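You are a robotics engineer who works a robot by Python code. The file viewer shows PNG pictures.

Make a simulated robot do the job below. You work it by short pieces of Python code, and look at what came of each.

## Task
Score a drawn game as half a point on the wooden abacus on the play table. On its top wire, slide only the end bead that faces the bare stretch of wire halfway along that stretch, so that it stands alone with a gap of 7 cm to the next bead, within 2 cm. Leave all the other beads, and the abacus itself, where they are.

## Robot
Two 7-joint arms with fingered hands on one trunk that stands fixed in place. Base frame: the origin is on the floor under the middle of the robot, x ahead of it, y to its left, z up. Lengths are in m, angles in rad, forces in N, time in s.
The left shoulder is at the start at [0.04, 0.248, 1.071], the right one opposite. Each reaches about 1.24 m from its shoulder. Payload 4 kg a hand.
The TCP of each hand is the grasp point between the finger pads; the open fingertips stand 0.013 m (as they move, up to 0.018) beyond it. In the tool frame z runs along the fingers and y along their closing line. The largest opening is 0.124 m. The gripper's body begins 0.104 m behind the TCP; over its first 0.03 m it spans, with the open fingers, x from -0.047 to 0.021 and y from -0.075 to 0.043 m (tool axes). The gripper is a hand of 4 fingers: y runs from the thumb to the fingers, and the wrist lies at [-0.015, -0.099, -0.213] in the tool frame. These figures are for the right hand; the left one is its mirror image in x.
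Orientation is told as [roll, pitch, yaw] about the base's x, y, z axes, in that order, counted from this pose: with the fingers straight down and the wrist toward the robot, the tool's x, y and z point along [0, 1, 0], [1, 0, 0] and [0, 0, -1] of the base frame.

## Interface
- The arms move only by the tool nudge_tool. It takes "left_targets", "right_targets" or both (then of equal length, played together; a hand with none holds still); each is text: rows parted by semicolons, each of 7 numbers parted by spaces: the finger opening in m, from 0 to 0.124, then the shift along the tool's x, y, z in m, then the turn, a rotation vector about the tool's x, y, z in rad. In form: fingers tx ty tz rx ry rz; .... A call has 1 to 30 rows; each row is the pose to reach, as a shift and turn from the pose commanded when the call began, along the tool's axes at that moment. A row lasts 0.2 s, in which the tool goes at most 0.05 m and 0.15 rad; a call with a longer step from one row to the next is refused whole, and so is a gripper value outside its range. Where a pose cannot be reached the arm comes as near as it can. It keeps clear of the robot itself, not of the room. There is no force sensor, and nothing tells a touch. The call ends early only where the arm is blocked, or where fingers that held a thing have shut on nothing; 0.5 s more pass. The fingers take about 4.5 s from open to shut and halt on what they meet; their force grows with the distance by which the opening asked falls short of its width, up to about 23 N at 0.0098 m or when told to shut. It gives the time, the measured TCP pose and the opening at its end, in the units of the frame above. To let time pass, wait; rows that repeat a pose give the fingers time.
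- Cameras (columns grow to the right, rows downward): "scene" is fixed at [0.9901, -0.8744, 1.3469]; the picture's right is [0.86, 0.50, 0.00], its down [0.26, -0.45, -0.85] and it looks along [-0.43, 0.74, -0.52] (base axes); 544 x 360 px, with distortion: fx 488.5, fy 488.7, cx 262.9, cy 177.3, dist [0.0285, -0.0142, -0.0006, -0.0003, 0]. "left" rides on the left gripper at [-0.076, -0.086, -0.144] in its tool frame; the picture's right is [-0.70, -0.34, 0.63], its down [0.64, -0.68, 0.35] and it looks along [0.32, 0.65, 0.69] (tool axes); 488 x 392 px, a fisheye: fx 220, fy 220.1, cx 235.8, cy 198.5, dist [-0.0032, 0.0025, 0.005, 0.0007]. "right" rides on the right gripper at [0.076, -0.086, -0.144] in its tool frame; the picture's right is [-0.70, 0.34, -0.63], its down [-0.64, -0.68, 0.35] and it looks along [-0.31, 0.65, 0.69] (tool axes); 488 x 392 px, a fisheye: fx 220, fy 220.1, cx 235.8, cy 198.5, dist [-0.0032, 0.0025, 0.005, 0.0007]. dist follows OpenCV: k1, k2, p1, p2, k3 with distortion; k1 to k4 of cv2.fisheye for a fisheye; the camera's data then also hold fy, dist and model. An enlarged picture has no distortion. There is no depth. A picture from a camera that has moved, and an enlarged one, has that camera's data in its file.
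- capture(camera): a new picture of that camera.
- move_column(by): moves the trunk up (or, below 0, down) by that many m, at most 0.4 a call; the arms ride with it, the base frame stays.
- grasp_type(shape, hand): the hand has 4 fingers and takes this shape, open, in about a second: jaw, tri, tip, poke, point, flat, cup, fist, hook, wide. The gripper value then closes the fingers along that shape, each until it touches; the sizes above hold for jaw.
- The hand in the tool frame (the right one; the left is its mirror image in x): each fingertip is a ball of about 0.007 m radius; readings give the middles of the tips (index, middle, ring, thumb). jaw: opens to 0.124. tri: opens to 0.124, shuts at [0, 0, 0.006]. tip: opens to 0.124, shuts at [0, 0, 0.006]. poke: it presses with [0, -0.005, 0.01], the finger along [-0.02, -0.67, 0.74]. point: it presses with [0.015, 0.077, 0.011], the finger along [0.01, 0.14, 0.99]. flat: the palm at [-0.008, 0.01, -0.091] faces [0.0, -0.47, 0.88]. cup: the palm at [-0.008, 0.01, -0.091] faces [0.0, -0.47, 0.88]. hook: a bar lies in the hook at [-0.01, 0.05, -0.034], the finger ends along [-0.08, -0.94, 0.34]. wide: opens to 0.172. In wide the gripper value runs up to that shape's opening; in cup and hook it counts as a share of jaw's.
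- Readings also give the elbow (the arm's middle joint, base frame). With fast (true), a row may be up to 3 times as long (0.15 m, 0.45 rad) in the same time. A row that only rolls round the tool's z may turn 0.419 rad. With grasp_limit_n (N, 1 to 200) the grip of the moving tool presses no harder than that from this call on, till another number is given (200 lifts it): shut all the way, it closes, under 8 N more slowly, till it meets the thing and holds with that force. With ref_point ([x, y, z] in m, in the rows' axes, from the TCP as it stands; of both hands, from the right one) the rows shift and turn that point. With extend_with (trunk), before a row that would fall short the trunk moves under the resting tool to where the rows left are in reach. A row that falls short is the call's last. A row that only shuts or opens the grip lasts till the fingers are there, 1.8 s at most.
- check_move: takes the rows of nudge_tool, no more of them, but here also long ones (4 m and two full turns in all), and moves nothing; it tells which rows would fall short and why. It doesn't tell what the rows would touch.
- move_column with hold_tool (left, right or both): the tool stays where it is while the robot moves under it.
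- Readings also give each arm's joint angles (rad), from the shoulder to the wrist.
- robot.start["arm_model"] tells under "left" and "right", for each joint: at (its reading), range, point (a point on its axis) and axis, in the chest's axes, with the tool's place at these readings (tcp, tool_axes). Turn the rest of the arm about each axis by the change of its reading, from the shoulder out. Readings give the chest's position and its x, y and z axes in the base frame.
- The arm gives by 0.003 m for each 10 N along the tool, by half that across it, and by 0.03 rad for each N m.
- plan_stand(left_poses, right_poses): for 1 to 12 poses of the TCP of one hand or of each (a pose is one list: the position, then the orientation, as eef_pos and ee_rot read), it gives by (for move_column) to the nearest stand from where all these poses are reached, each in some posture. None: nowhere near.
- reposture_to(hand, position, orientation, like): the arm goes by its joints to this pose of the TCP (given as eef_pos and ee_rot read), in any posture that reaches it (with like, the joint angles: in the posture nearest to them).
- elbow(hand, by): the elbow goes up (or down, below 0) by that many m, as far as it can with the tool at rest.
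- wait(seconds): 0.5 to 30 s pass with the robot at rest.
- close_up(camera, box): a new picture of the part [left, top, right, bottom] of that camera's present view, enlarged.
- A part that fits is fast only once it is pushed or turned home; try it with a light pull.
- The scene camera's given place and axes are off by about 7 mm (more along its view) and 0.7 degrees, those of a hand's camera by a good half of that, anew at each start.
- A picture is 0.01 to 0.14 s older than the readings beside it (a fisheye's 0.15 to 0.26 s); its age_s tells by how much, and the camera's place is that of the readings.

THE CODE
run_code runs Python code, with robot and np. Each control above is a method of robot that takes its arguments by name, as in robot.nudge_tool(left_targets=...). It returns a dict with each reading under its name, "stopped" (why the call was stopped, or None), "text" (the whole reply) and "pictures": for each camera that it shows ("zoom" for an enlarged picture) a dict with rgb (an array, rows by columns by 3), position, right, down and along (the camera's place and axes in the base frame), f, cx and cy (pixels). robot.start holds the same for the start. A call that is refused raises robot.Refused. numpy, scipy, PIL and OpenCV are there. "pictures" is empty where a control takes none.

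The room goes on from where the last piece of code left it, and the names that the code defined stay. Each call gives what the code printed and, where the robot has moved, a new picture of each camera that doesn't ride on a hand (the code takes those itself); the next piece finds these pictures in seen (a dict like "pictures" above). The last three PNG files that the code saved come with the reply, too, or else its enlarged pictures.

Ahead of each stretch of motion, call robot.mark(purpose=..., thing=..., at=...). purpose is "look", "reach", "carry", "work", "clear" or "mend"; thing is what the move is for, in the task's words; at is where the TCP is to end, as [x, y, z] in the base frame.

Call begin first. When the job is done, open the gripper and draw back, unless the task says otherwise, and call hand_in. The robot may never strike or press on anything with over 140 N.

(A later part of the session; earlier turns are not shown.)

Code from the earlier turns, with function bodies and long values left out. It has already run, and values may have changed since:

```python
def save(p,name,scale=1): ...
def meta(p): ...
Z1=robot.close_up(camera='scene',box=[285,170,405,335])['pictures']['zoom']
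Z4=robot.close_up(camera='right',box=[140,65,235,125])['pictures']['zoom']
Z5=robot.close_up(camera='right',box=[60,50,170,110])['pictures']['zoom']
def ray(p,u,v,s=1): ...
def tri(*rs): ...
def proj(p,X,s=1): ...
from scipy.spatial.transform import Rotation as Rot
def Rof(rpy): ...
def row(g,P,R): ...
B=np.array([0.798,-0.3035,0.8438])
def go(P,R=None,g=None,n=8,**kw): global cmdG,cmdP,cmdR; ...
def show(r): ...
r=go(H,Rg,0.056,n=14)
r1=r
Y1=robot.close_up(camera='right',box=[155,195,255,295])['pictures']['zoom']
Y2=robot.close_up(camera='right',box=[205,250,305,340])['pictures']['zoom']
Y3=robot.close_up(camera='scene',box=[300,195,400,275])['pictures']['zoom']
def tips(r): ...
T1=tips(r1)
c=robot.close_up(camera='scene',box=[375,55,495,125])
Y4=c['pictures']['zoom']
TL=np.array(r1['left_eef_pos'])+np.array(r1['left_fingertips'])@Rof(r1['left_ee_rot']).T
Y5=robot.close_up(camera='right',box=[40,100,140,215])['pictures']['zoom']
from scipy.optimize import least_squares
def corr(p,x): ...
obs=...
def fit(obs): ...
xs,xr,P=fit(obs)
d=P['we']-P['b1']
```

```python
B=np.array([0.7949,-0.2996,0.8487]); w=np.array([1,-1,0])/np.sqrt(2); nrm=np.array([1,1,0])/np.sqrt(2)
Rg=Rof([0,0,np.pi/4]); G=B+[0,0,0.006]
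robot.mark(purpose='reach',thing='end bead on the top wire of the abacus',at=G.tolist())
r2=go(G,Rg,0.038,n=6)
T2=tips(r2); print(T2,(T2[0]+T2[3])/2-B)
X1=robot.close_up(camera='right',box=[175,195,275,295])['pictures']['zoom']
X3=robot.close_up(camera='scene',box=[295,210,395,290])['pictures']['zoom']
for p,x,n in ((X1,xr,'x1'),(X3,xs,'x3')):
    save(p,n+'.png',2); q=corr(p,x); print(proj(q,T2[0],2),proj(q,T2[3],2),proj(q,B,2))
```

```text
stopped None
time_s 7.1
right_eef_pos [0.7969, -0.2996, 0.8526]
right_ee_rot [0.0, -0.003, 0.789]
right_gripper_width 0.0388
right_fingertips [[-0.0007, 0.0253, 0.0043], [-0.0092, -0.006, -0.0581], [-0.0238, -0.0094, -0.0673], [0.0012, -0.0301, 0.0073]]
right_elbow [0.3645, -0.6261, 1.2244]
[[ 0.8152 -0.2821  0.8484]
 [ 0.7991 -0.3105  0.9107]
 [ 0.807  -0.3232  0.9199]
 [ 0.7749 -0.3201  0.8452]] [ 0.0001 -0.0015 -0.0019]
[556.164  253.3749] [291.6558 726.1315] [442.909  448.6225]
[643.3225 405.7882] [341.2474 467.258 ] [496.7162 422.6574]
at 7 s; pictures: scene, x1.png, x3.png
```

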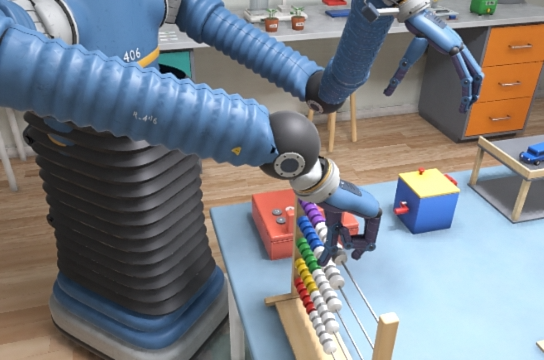

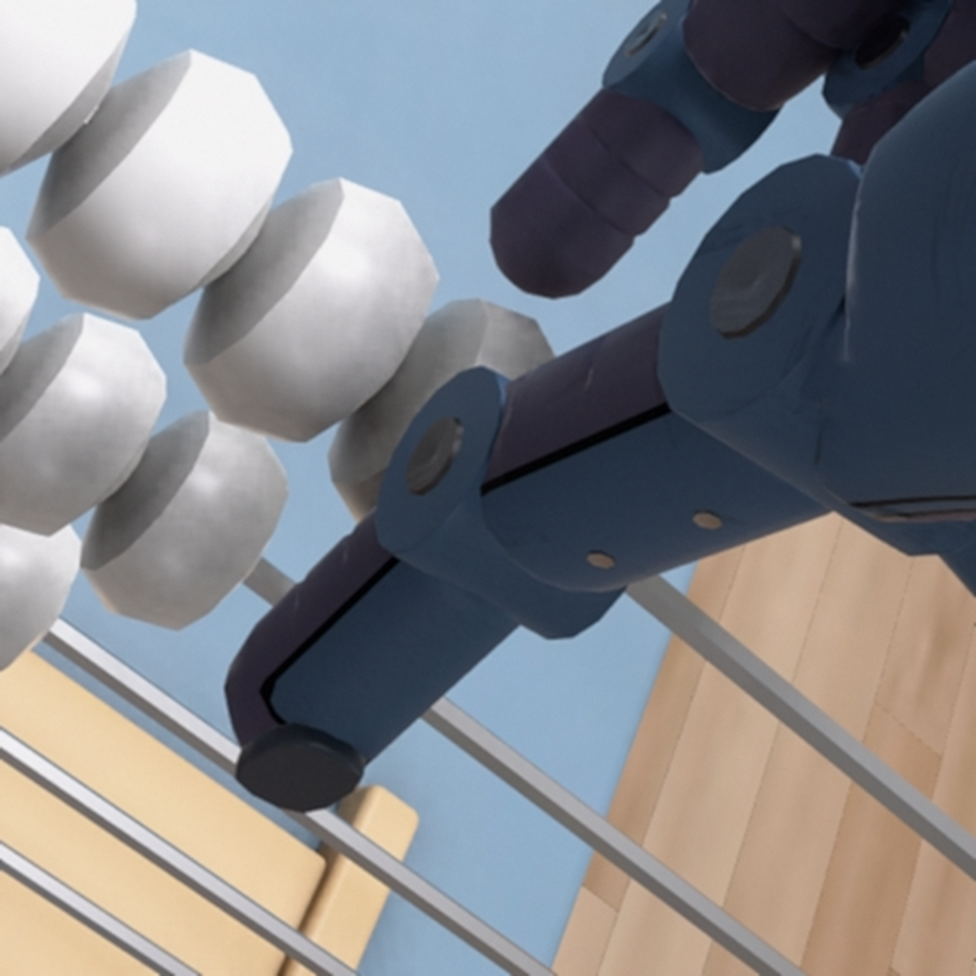

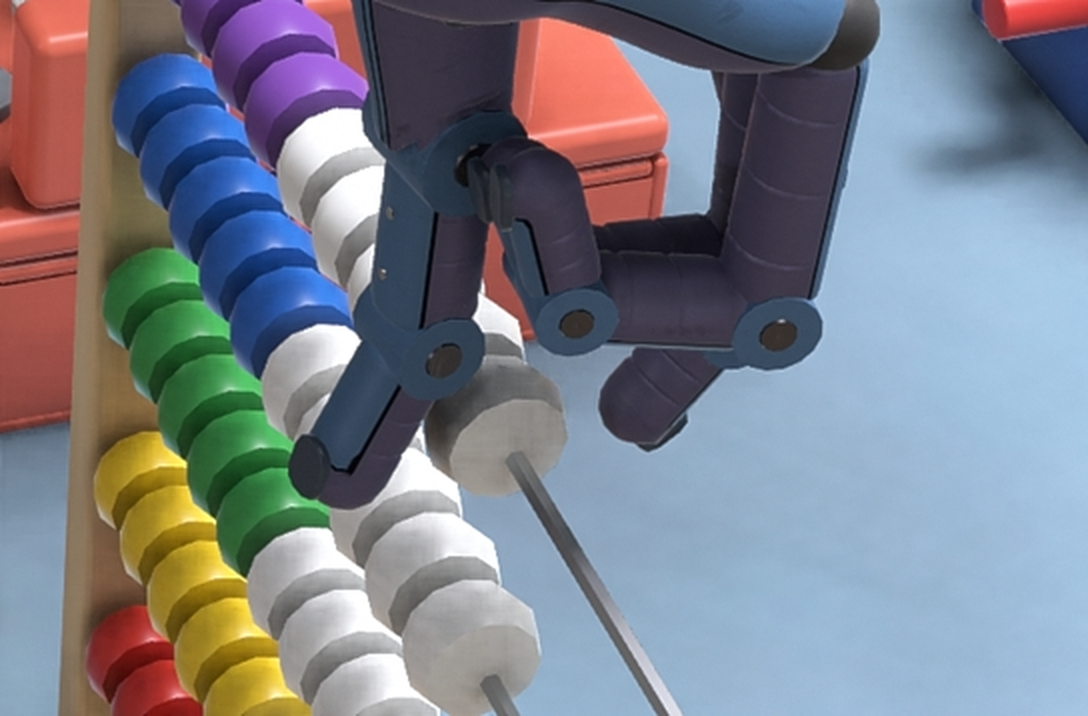

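```python
G2=G+[0,0,0.0025]-0.0007*nrm-0.0012*w
robot.mark(purpose='reach',thing='end bead on the top wire of the abacus',at=G2.tolist())
r3=robot.nudge_tool(right_targets=';'.join([row(0.034,G2,Rg),row(0.0,G2,Rg)]),grasp_limit_n=3)
cmdP=G2; cmdG=0.0; show(r3)
T3=tips(r3); print(T3,[( (t-B)@w,(t-B)@nrm,(t-B)[2]) for t in T3[[0,3]]])
def look(r,Bx,box=[295,210,395,290]):
    T=tips(r)
    a=robot.close_up(camera='right',box=[175,195,275,295])['pictures']['zoom']
    b=robot.close_up(camera='scene',box=box)['pictures']['zoom']
    for p,x,n in ((a,xr,'x1'),(b,xs,'x3')):
        save(p,n+'.png',2); q=corr(p,x); print(proj(q,T[0],2),proj(q,T[3],2),proj(q,Bx,2))
    return a,b
W1,W3=look(r3,B)
```

```text
stopped None
time_s 9.2
right_eef_pos [0.795, -0.299, 0.856]
right_ee_rot [-0.001, -0.005, 0.791]
right_gripper_width 0.0196
right_fingertips [[-0.0001, 0.0152, 0.005], [-0.0082, -0.0054, -0.0598], [-0.024, -0.0098, -0.0733], [0.0007, -0.0206, 0.0064]]
right_elbow [0.363, -0.6261, 1.2261]
[[ 0.8058 -0.2882  0.8511]
 [ 0.7968 -0.3088  0.9158]
 [ 0.8049 -0.3231  0.9293]
 [ 0.78   -0.3131  0.8495]] [(np.float64(-0.00033384153731634596), np.float64(0.01572013343904537), np.float64(0.0023761646819053794)), (np.float64(-0.0009319256475050961), np.float64(-0.02007632710176659), np.float64(0.0007963836378258593))]
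[497.148  300.4771] [332.1019 604.8882] [423.9003 432.4073]
[581.0211 395.8251] [386.9458 435.1794] [496.7162 422.6574]
at 9 s; pictures: scene, x1.png, x3.png
```

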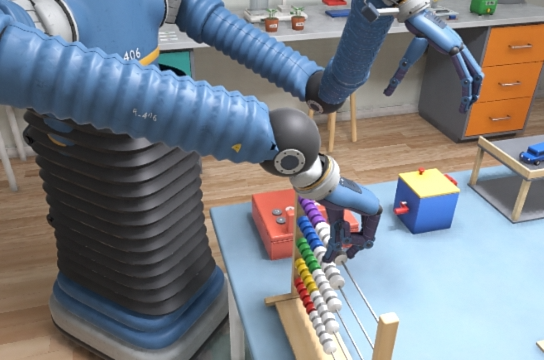

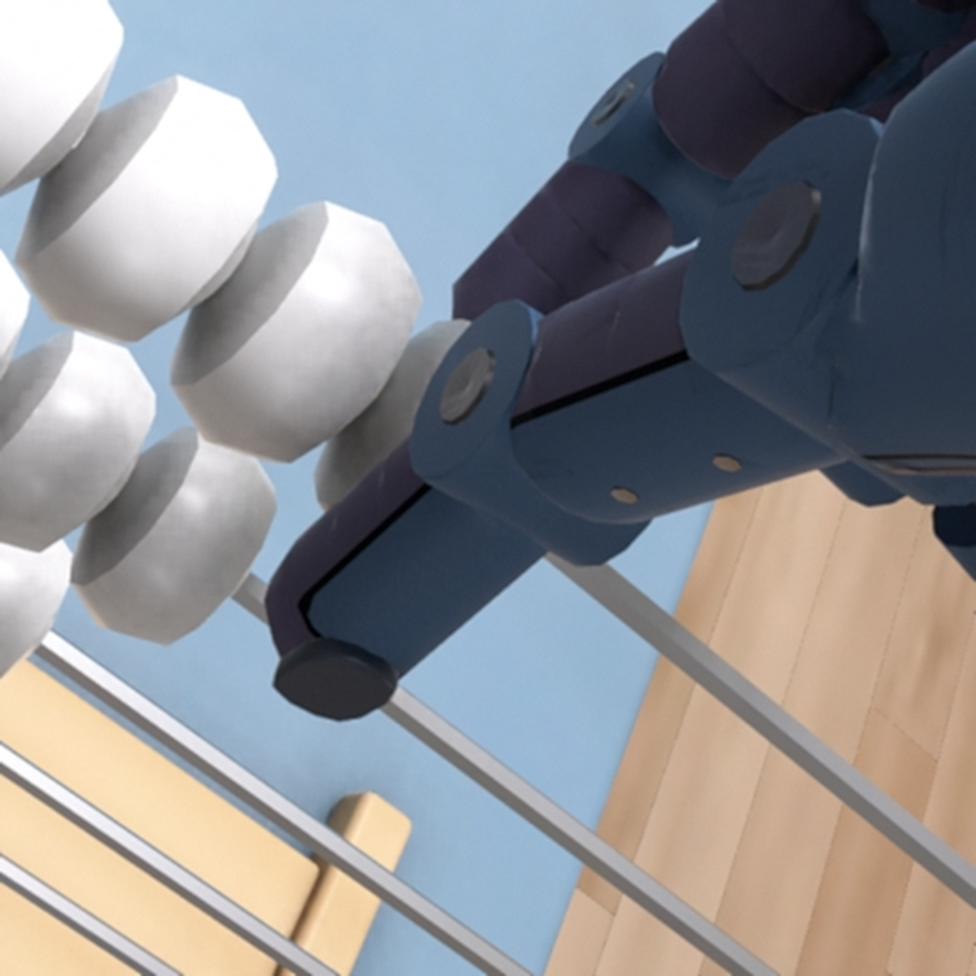

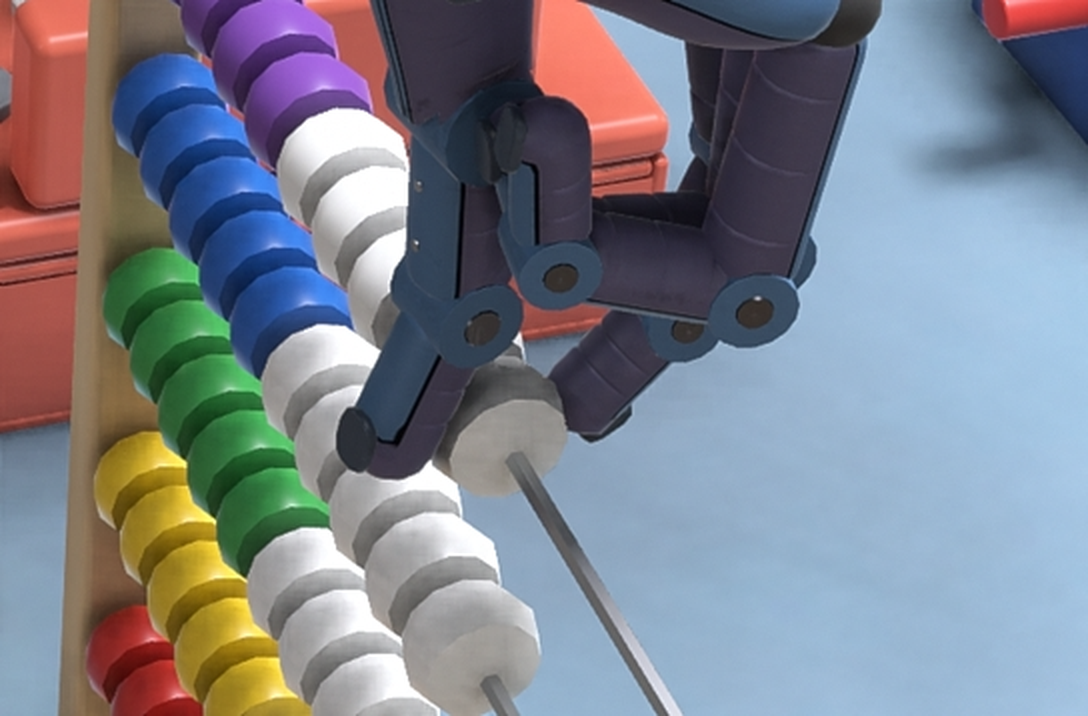

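```python
E=G2+0.0695*w
robot.mark(purpose='work',thing='end bead on the top wire of the abacus',at=E.tolist())
r4=go(E,Rg,0.0,n=9)
V1,V3=look(r4,B+0.0695*w,box=[300,225,410,330])
```

```text
stopped None
time_s 11.2
right_eef_pos [0.8437, -0.3467, 0.8566]
right_ee_rot [0.002, 0.004, 0.781]
right_gripper_width 0.0191
right_fingertips [[-0.0001, 0.0152, 0.005], [-0.0083, -0.0066, -0.0619], [-0.024, -0.0098, -0.0733], [0.0007, -0.0206, 0.0064]]
right_elbow [0.3732, -0.6267, 1.1982]
[516.2821 320.6749] [352.3636 628.1545] [447.2632 468.4751]
[637.248  401.3948] [478.0613 433.41  ] [567.5675 430.3157]
at 11 s; pictures: scene, x1.png, x3.png
```

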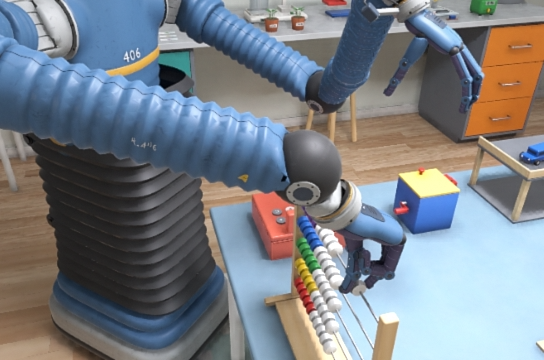

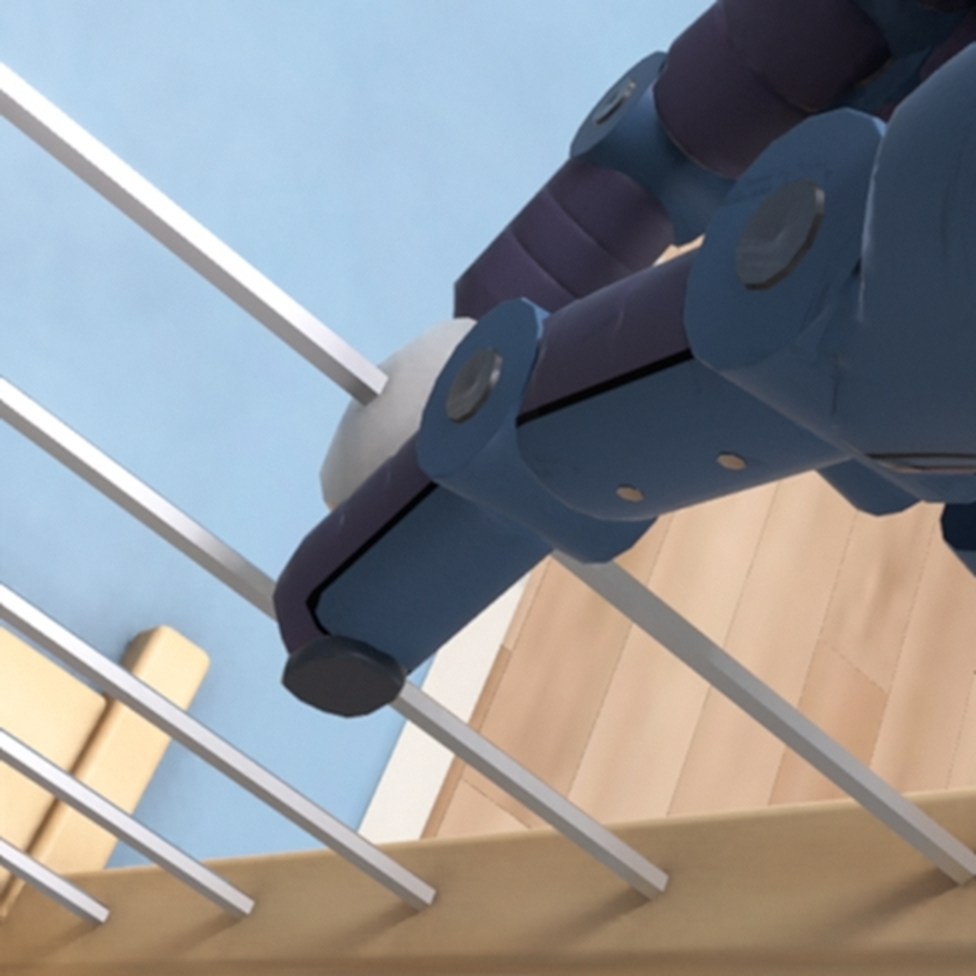

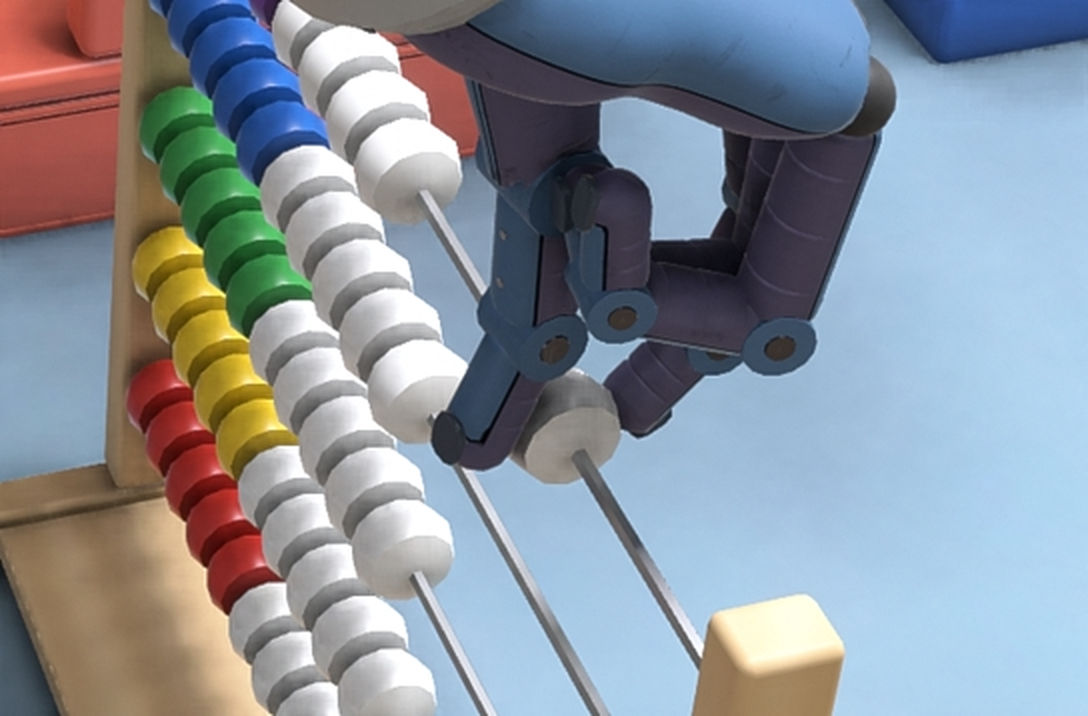

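```python
U=E+[0,0,0.14]-0.05*nrm
robot.mark(purpose='clear',thing='end bead on the top wire of the abacus',at=U.tolist())
rows=[row(0.048,E,Rg)]
n=8
for i in range(1,n+1):
    t=i/n; s=t*t*(3-2*t)
    rows.append(row(0.048+0.04*t,E+np.array([0,0,0.14])*s-0.05*nrm*s**3,Rg))
r5=robot.nudge_tool(right_targets=';'.join(rows)); cmdP=U; cmdG=0.088; show(r5)
F1=robot.close_up(camera='scene',box=[285,170,405,335])['pictures']['zoom']; save(F1,'f1.png',2)
F0=robot.capture(camera='right')['pictures']['right']; save(F0,'f0.png',2)
u,v=proj(corr(F0,xr),B+0.045*w)
F2=robot.close_up(camera='right',box=[int(u-55),int(v-55),int(u+55),int(v+55)])['pictures']['zoom']; save(F2,'f2.png',2)
for p,x in ((F1,xs),(F2,xr)):
    q=corr(p,x); print([proj(q,X,2) for X in (P['b9'],B+0.0695*w,P['fp'],P['np'])])
```

```text
stopped None
time_s 14.5
right_eef_pos [0.8101, -0.3828, 0.9962]
right_ee_rot [0.0, 0.004, 0.781]
right_gripper_width 0.0879
right_fingertips [[-0.0009, 0.0505, 0.005], [-0.0091, -0.0072, -0.0561], [-0.0244, -0.0098, -0.0672], [0.0005, -0.0525, 0.0037]]
right_elbow [0.3192, -0.656, 1.245]
[array([501.891, 347.419]), array([602.5629, 513.046 ]), array([735.6696, 639.8484]), array([357.9179,  45.7325])]
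[array([279.8158, 242.1151]), array([656.1749, 528.8279]), array([1046.4806,  745.1425]), array([-697.6695, -625.2666])]
at 15 s; pictures: scene, f1.png, f0.png, f2.png
```

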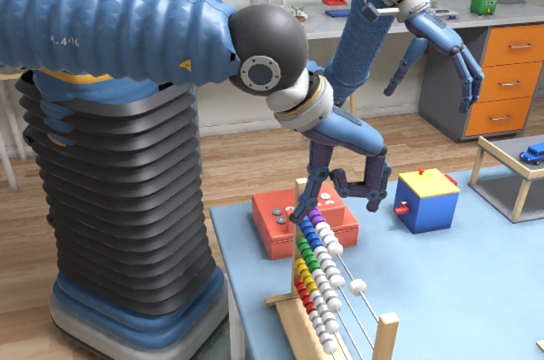

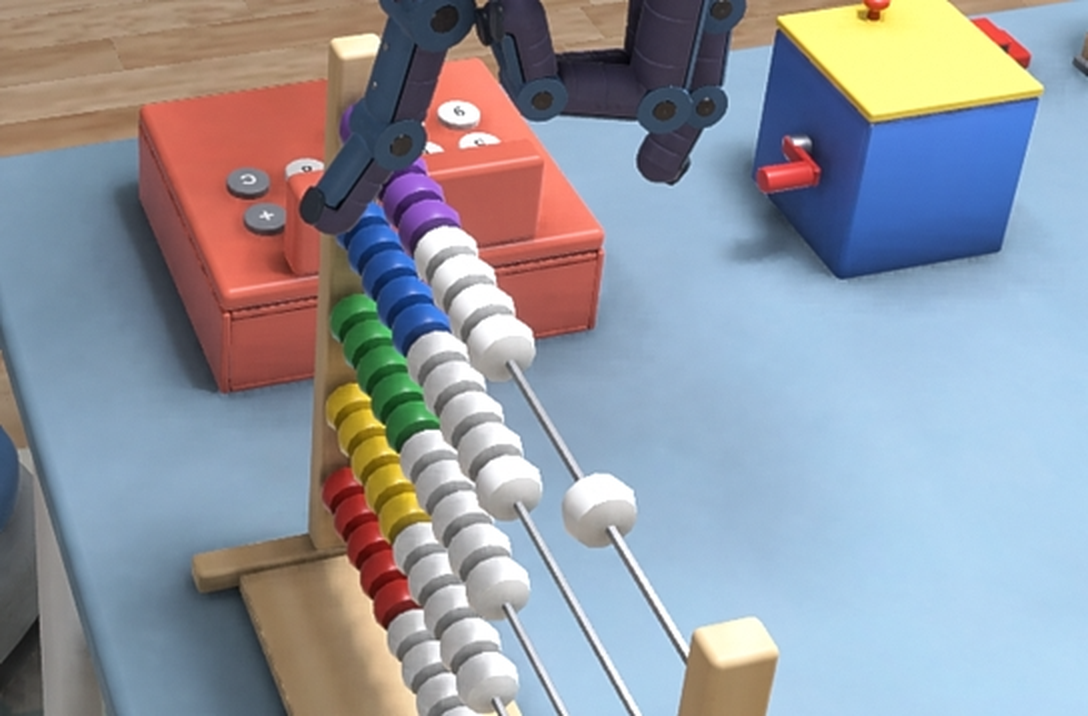

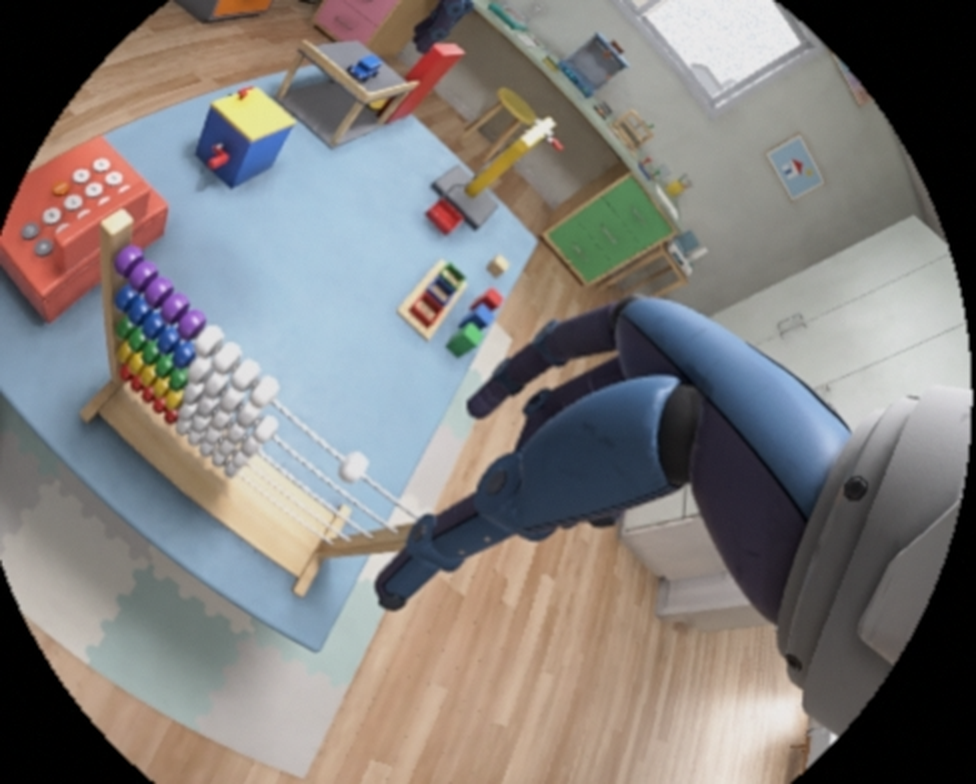

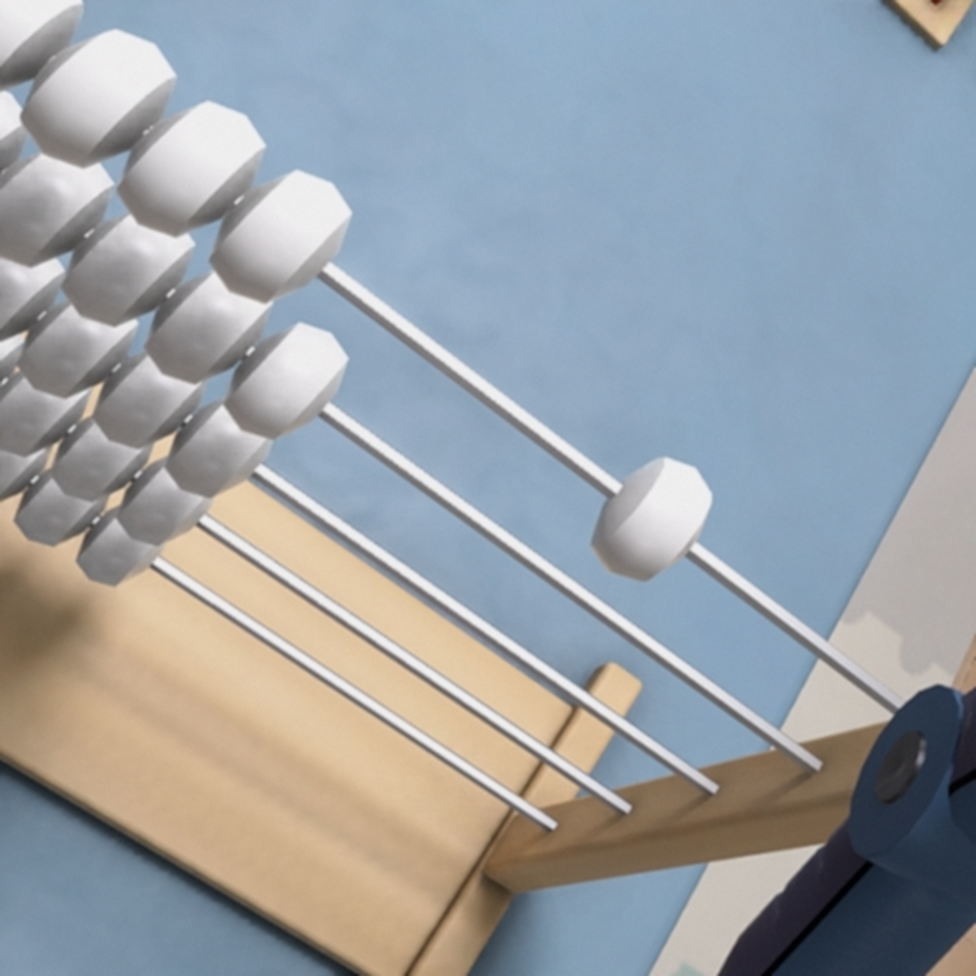

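```python
a=tri(ray(corr(F1,xs),501,347,2),ray(corr(F2,xr),281,236,2)); b=tri(ray(corr(F1,xs),599,510,2),ray(corr(F2,xr),652,519,2))
print(a,b,'gap',np.linalg.norm(a[0]-b[0])-0.018,'to post',np.linalg.norm(P['we']-b[0])-0.009)
```

```text
(array([ 0.7818, -0.2855,  0.8483]), [0.0006, 0.0006]) (array([ 0.8429, -0.3471,  0.8486]), [0.0007, 0.0007]) gap 0.06876812302568518 to post 0.0700739423050003
at 15 s; pictures: none, as the robot has not moved
```

Request:
hand_in()

```text
Handed in.
```

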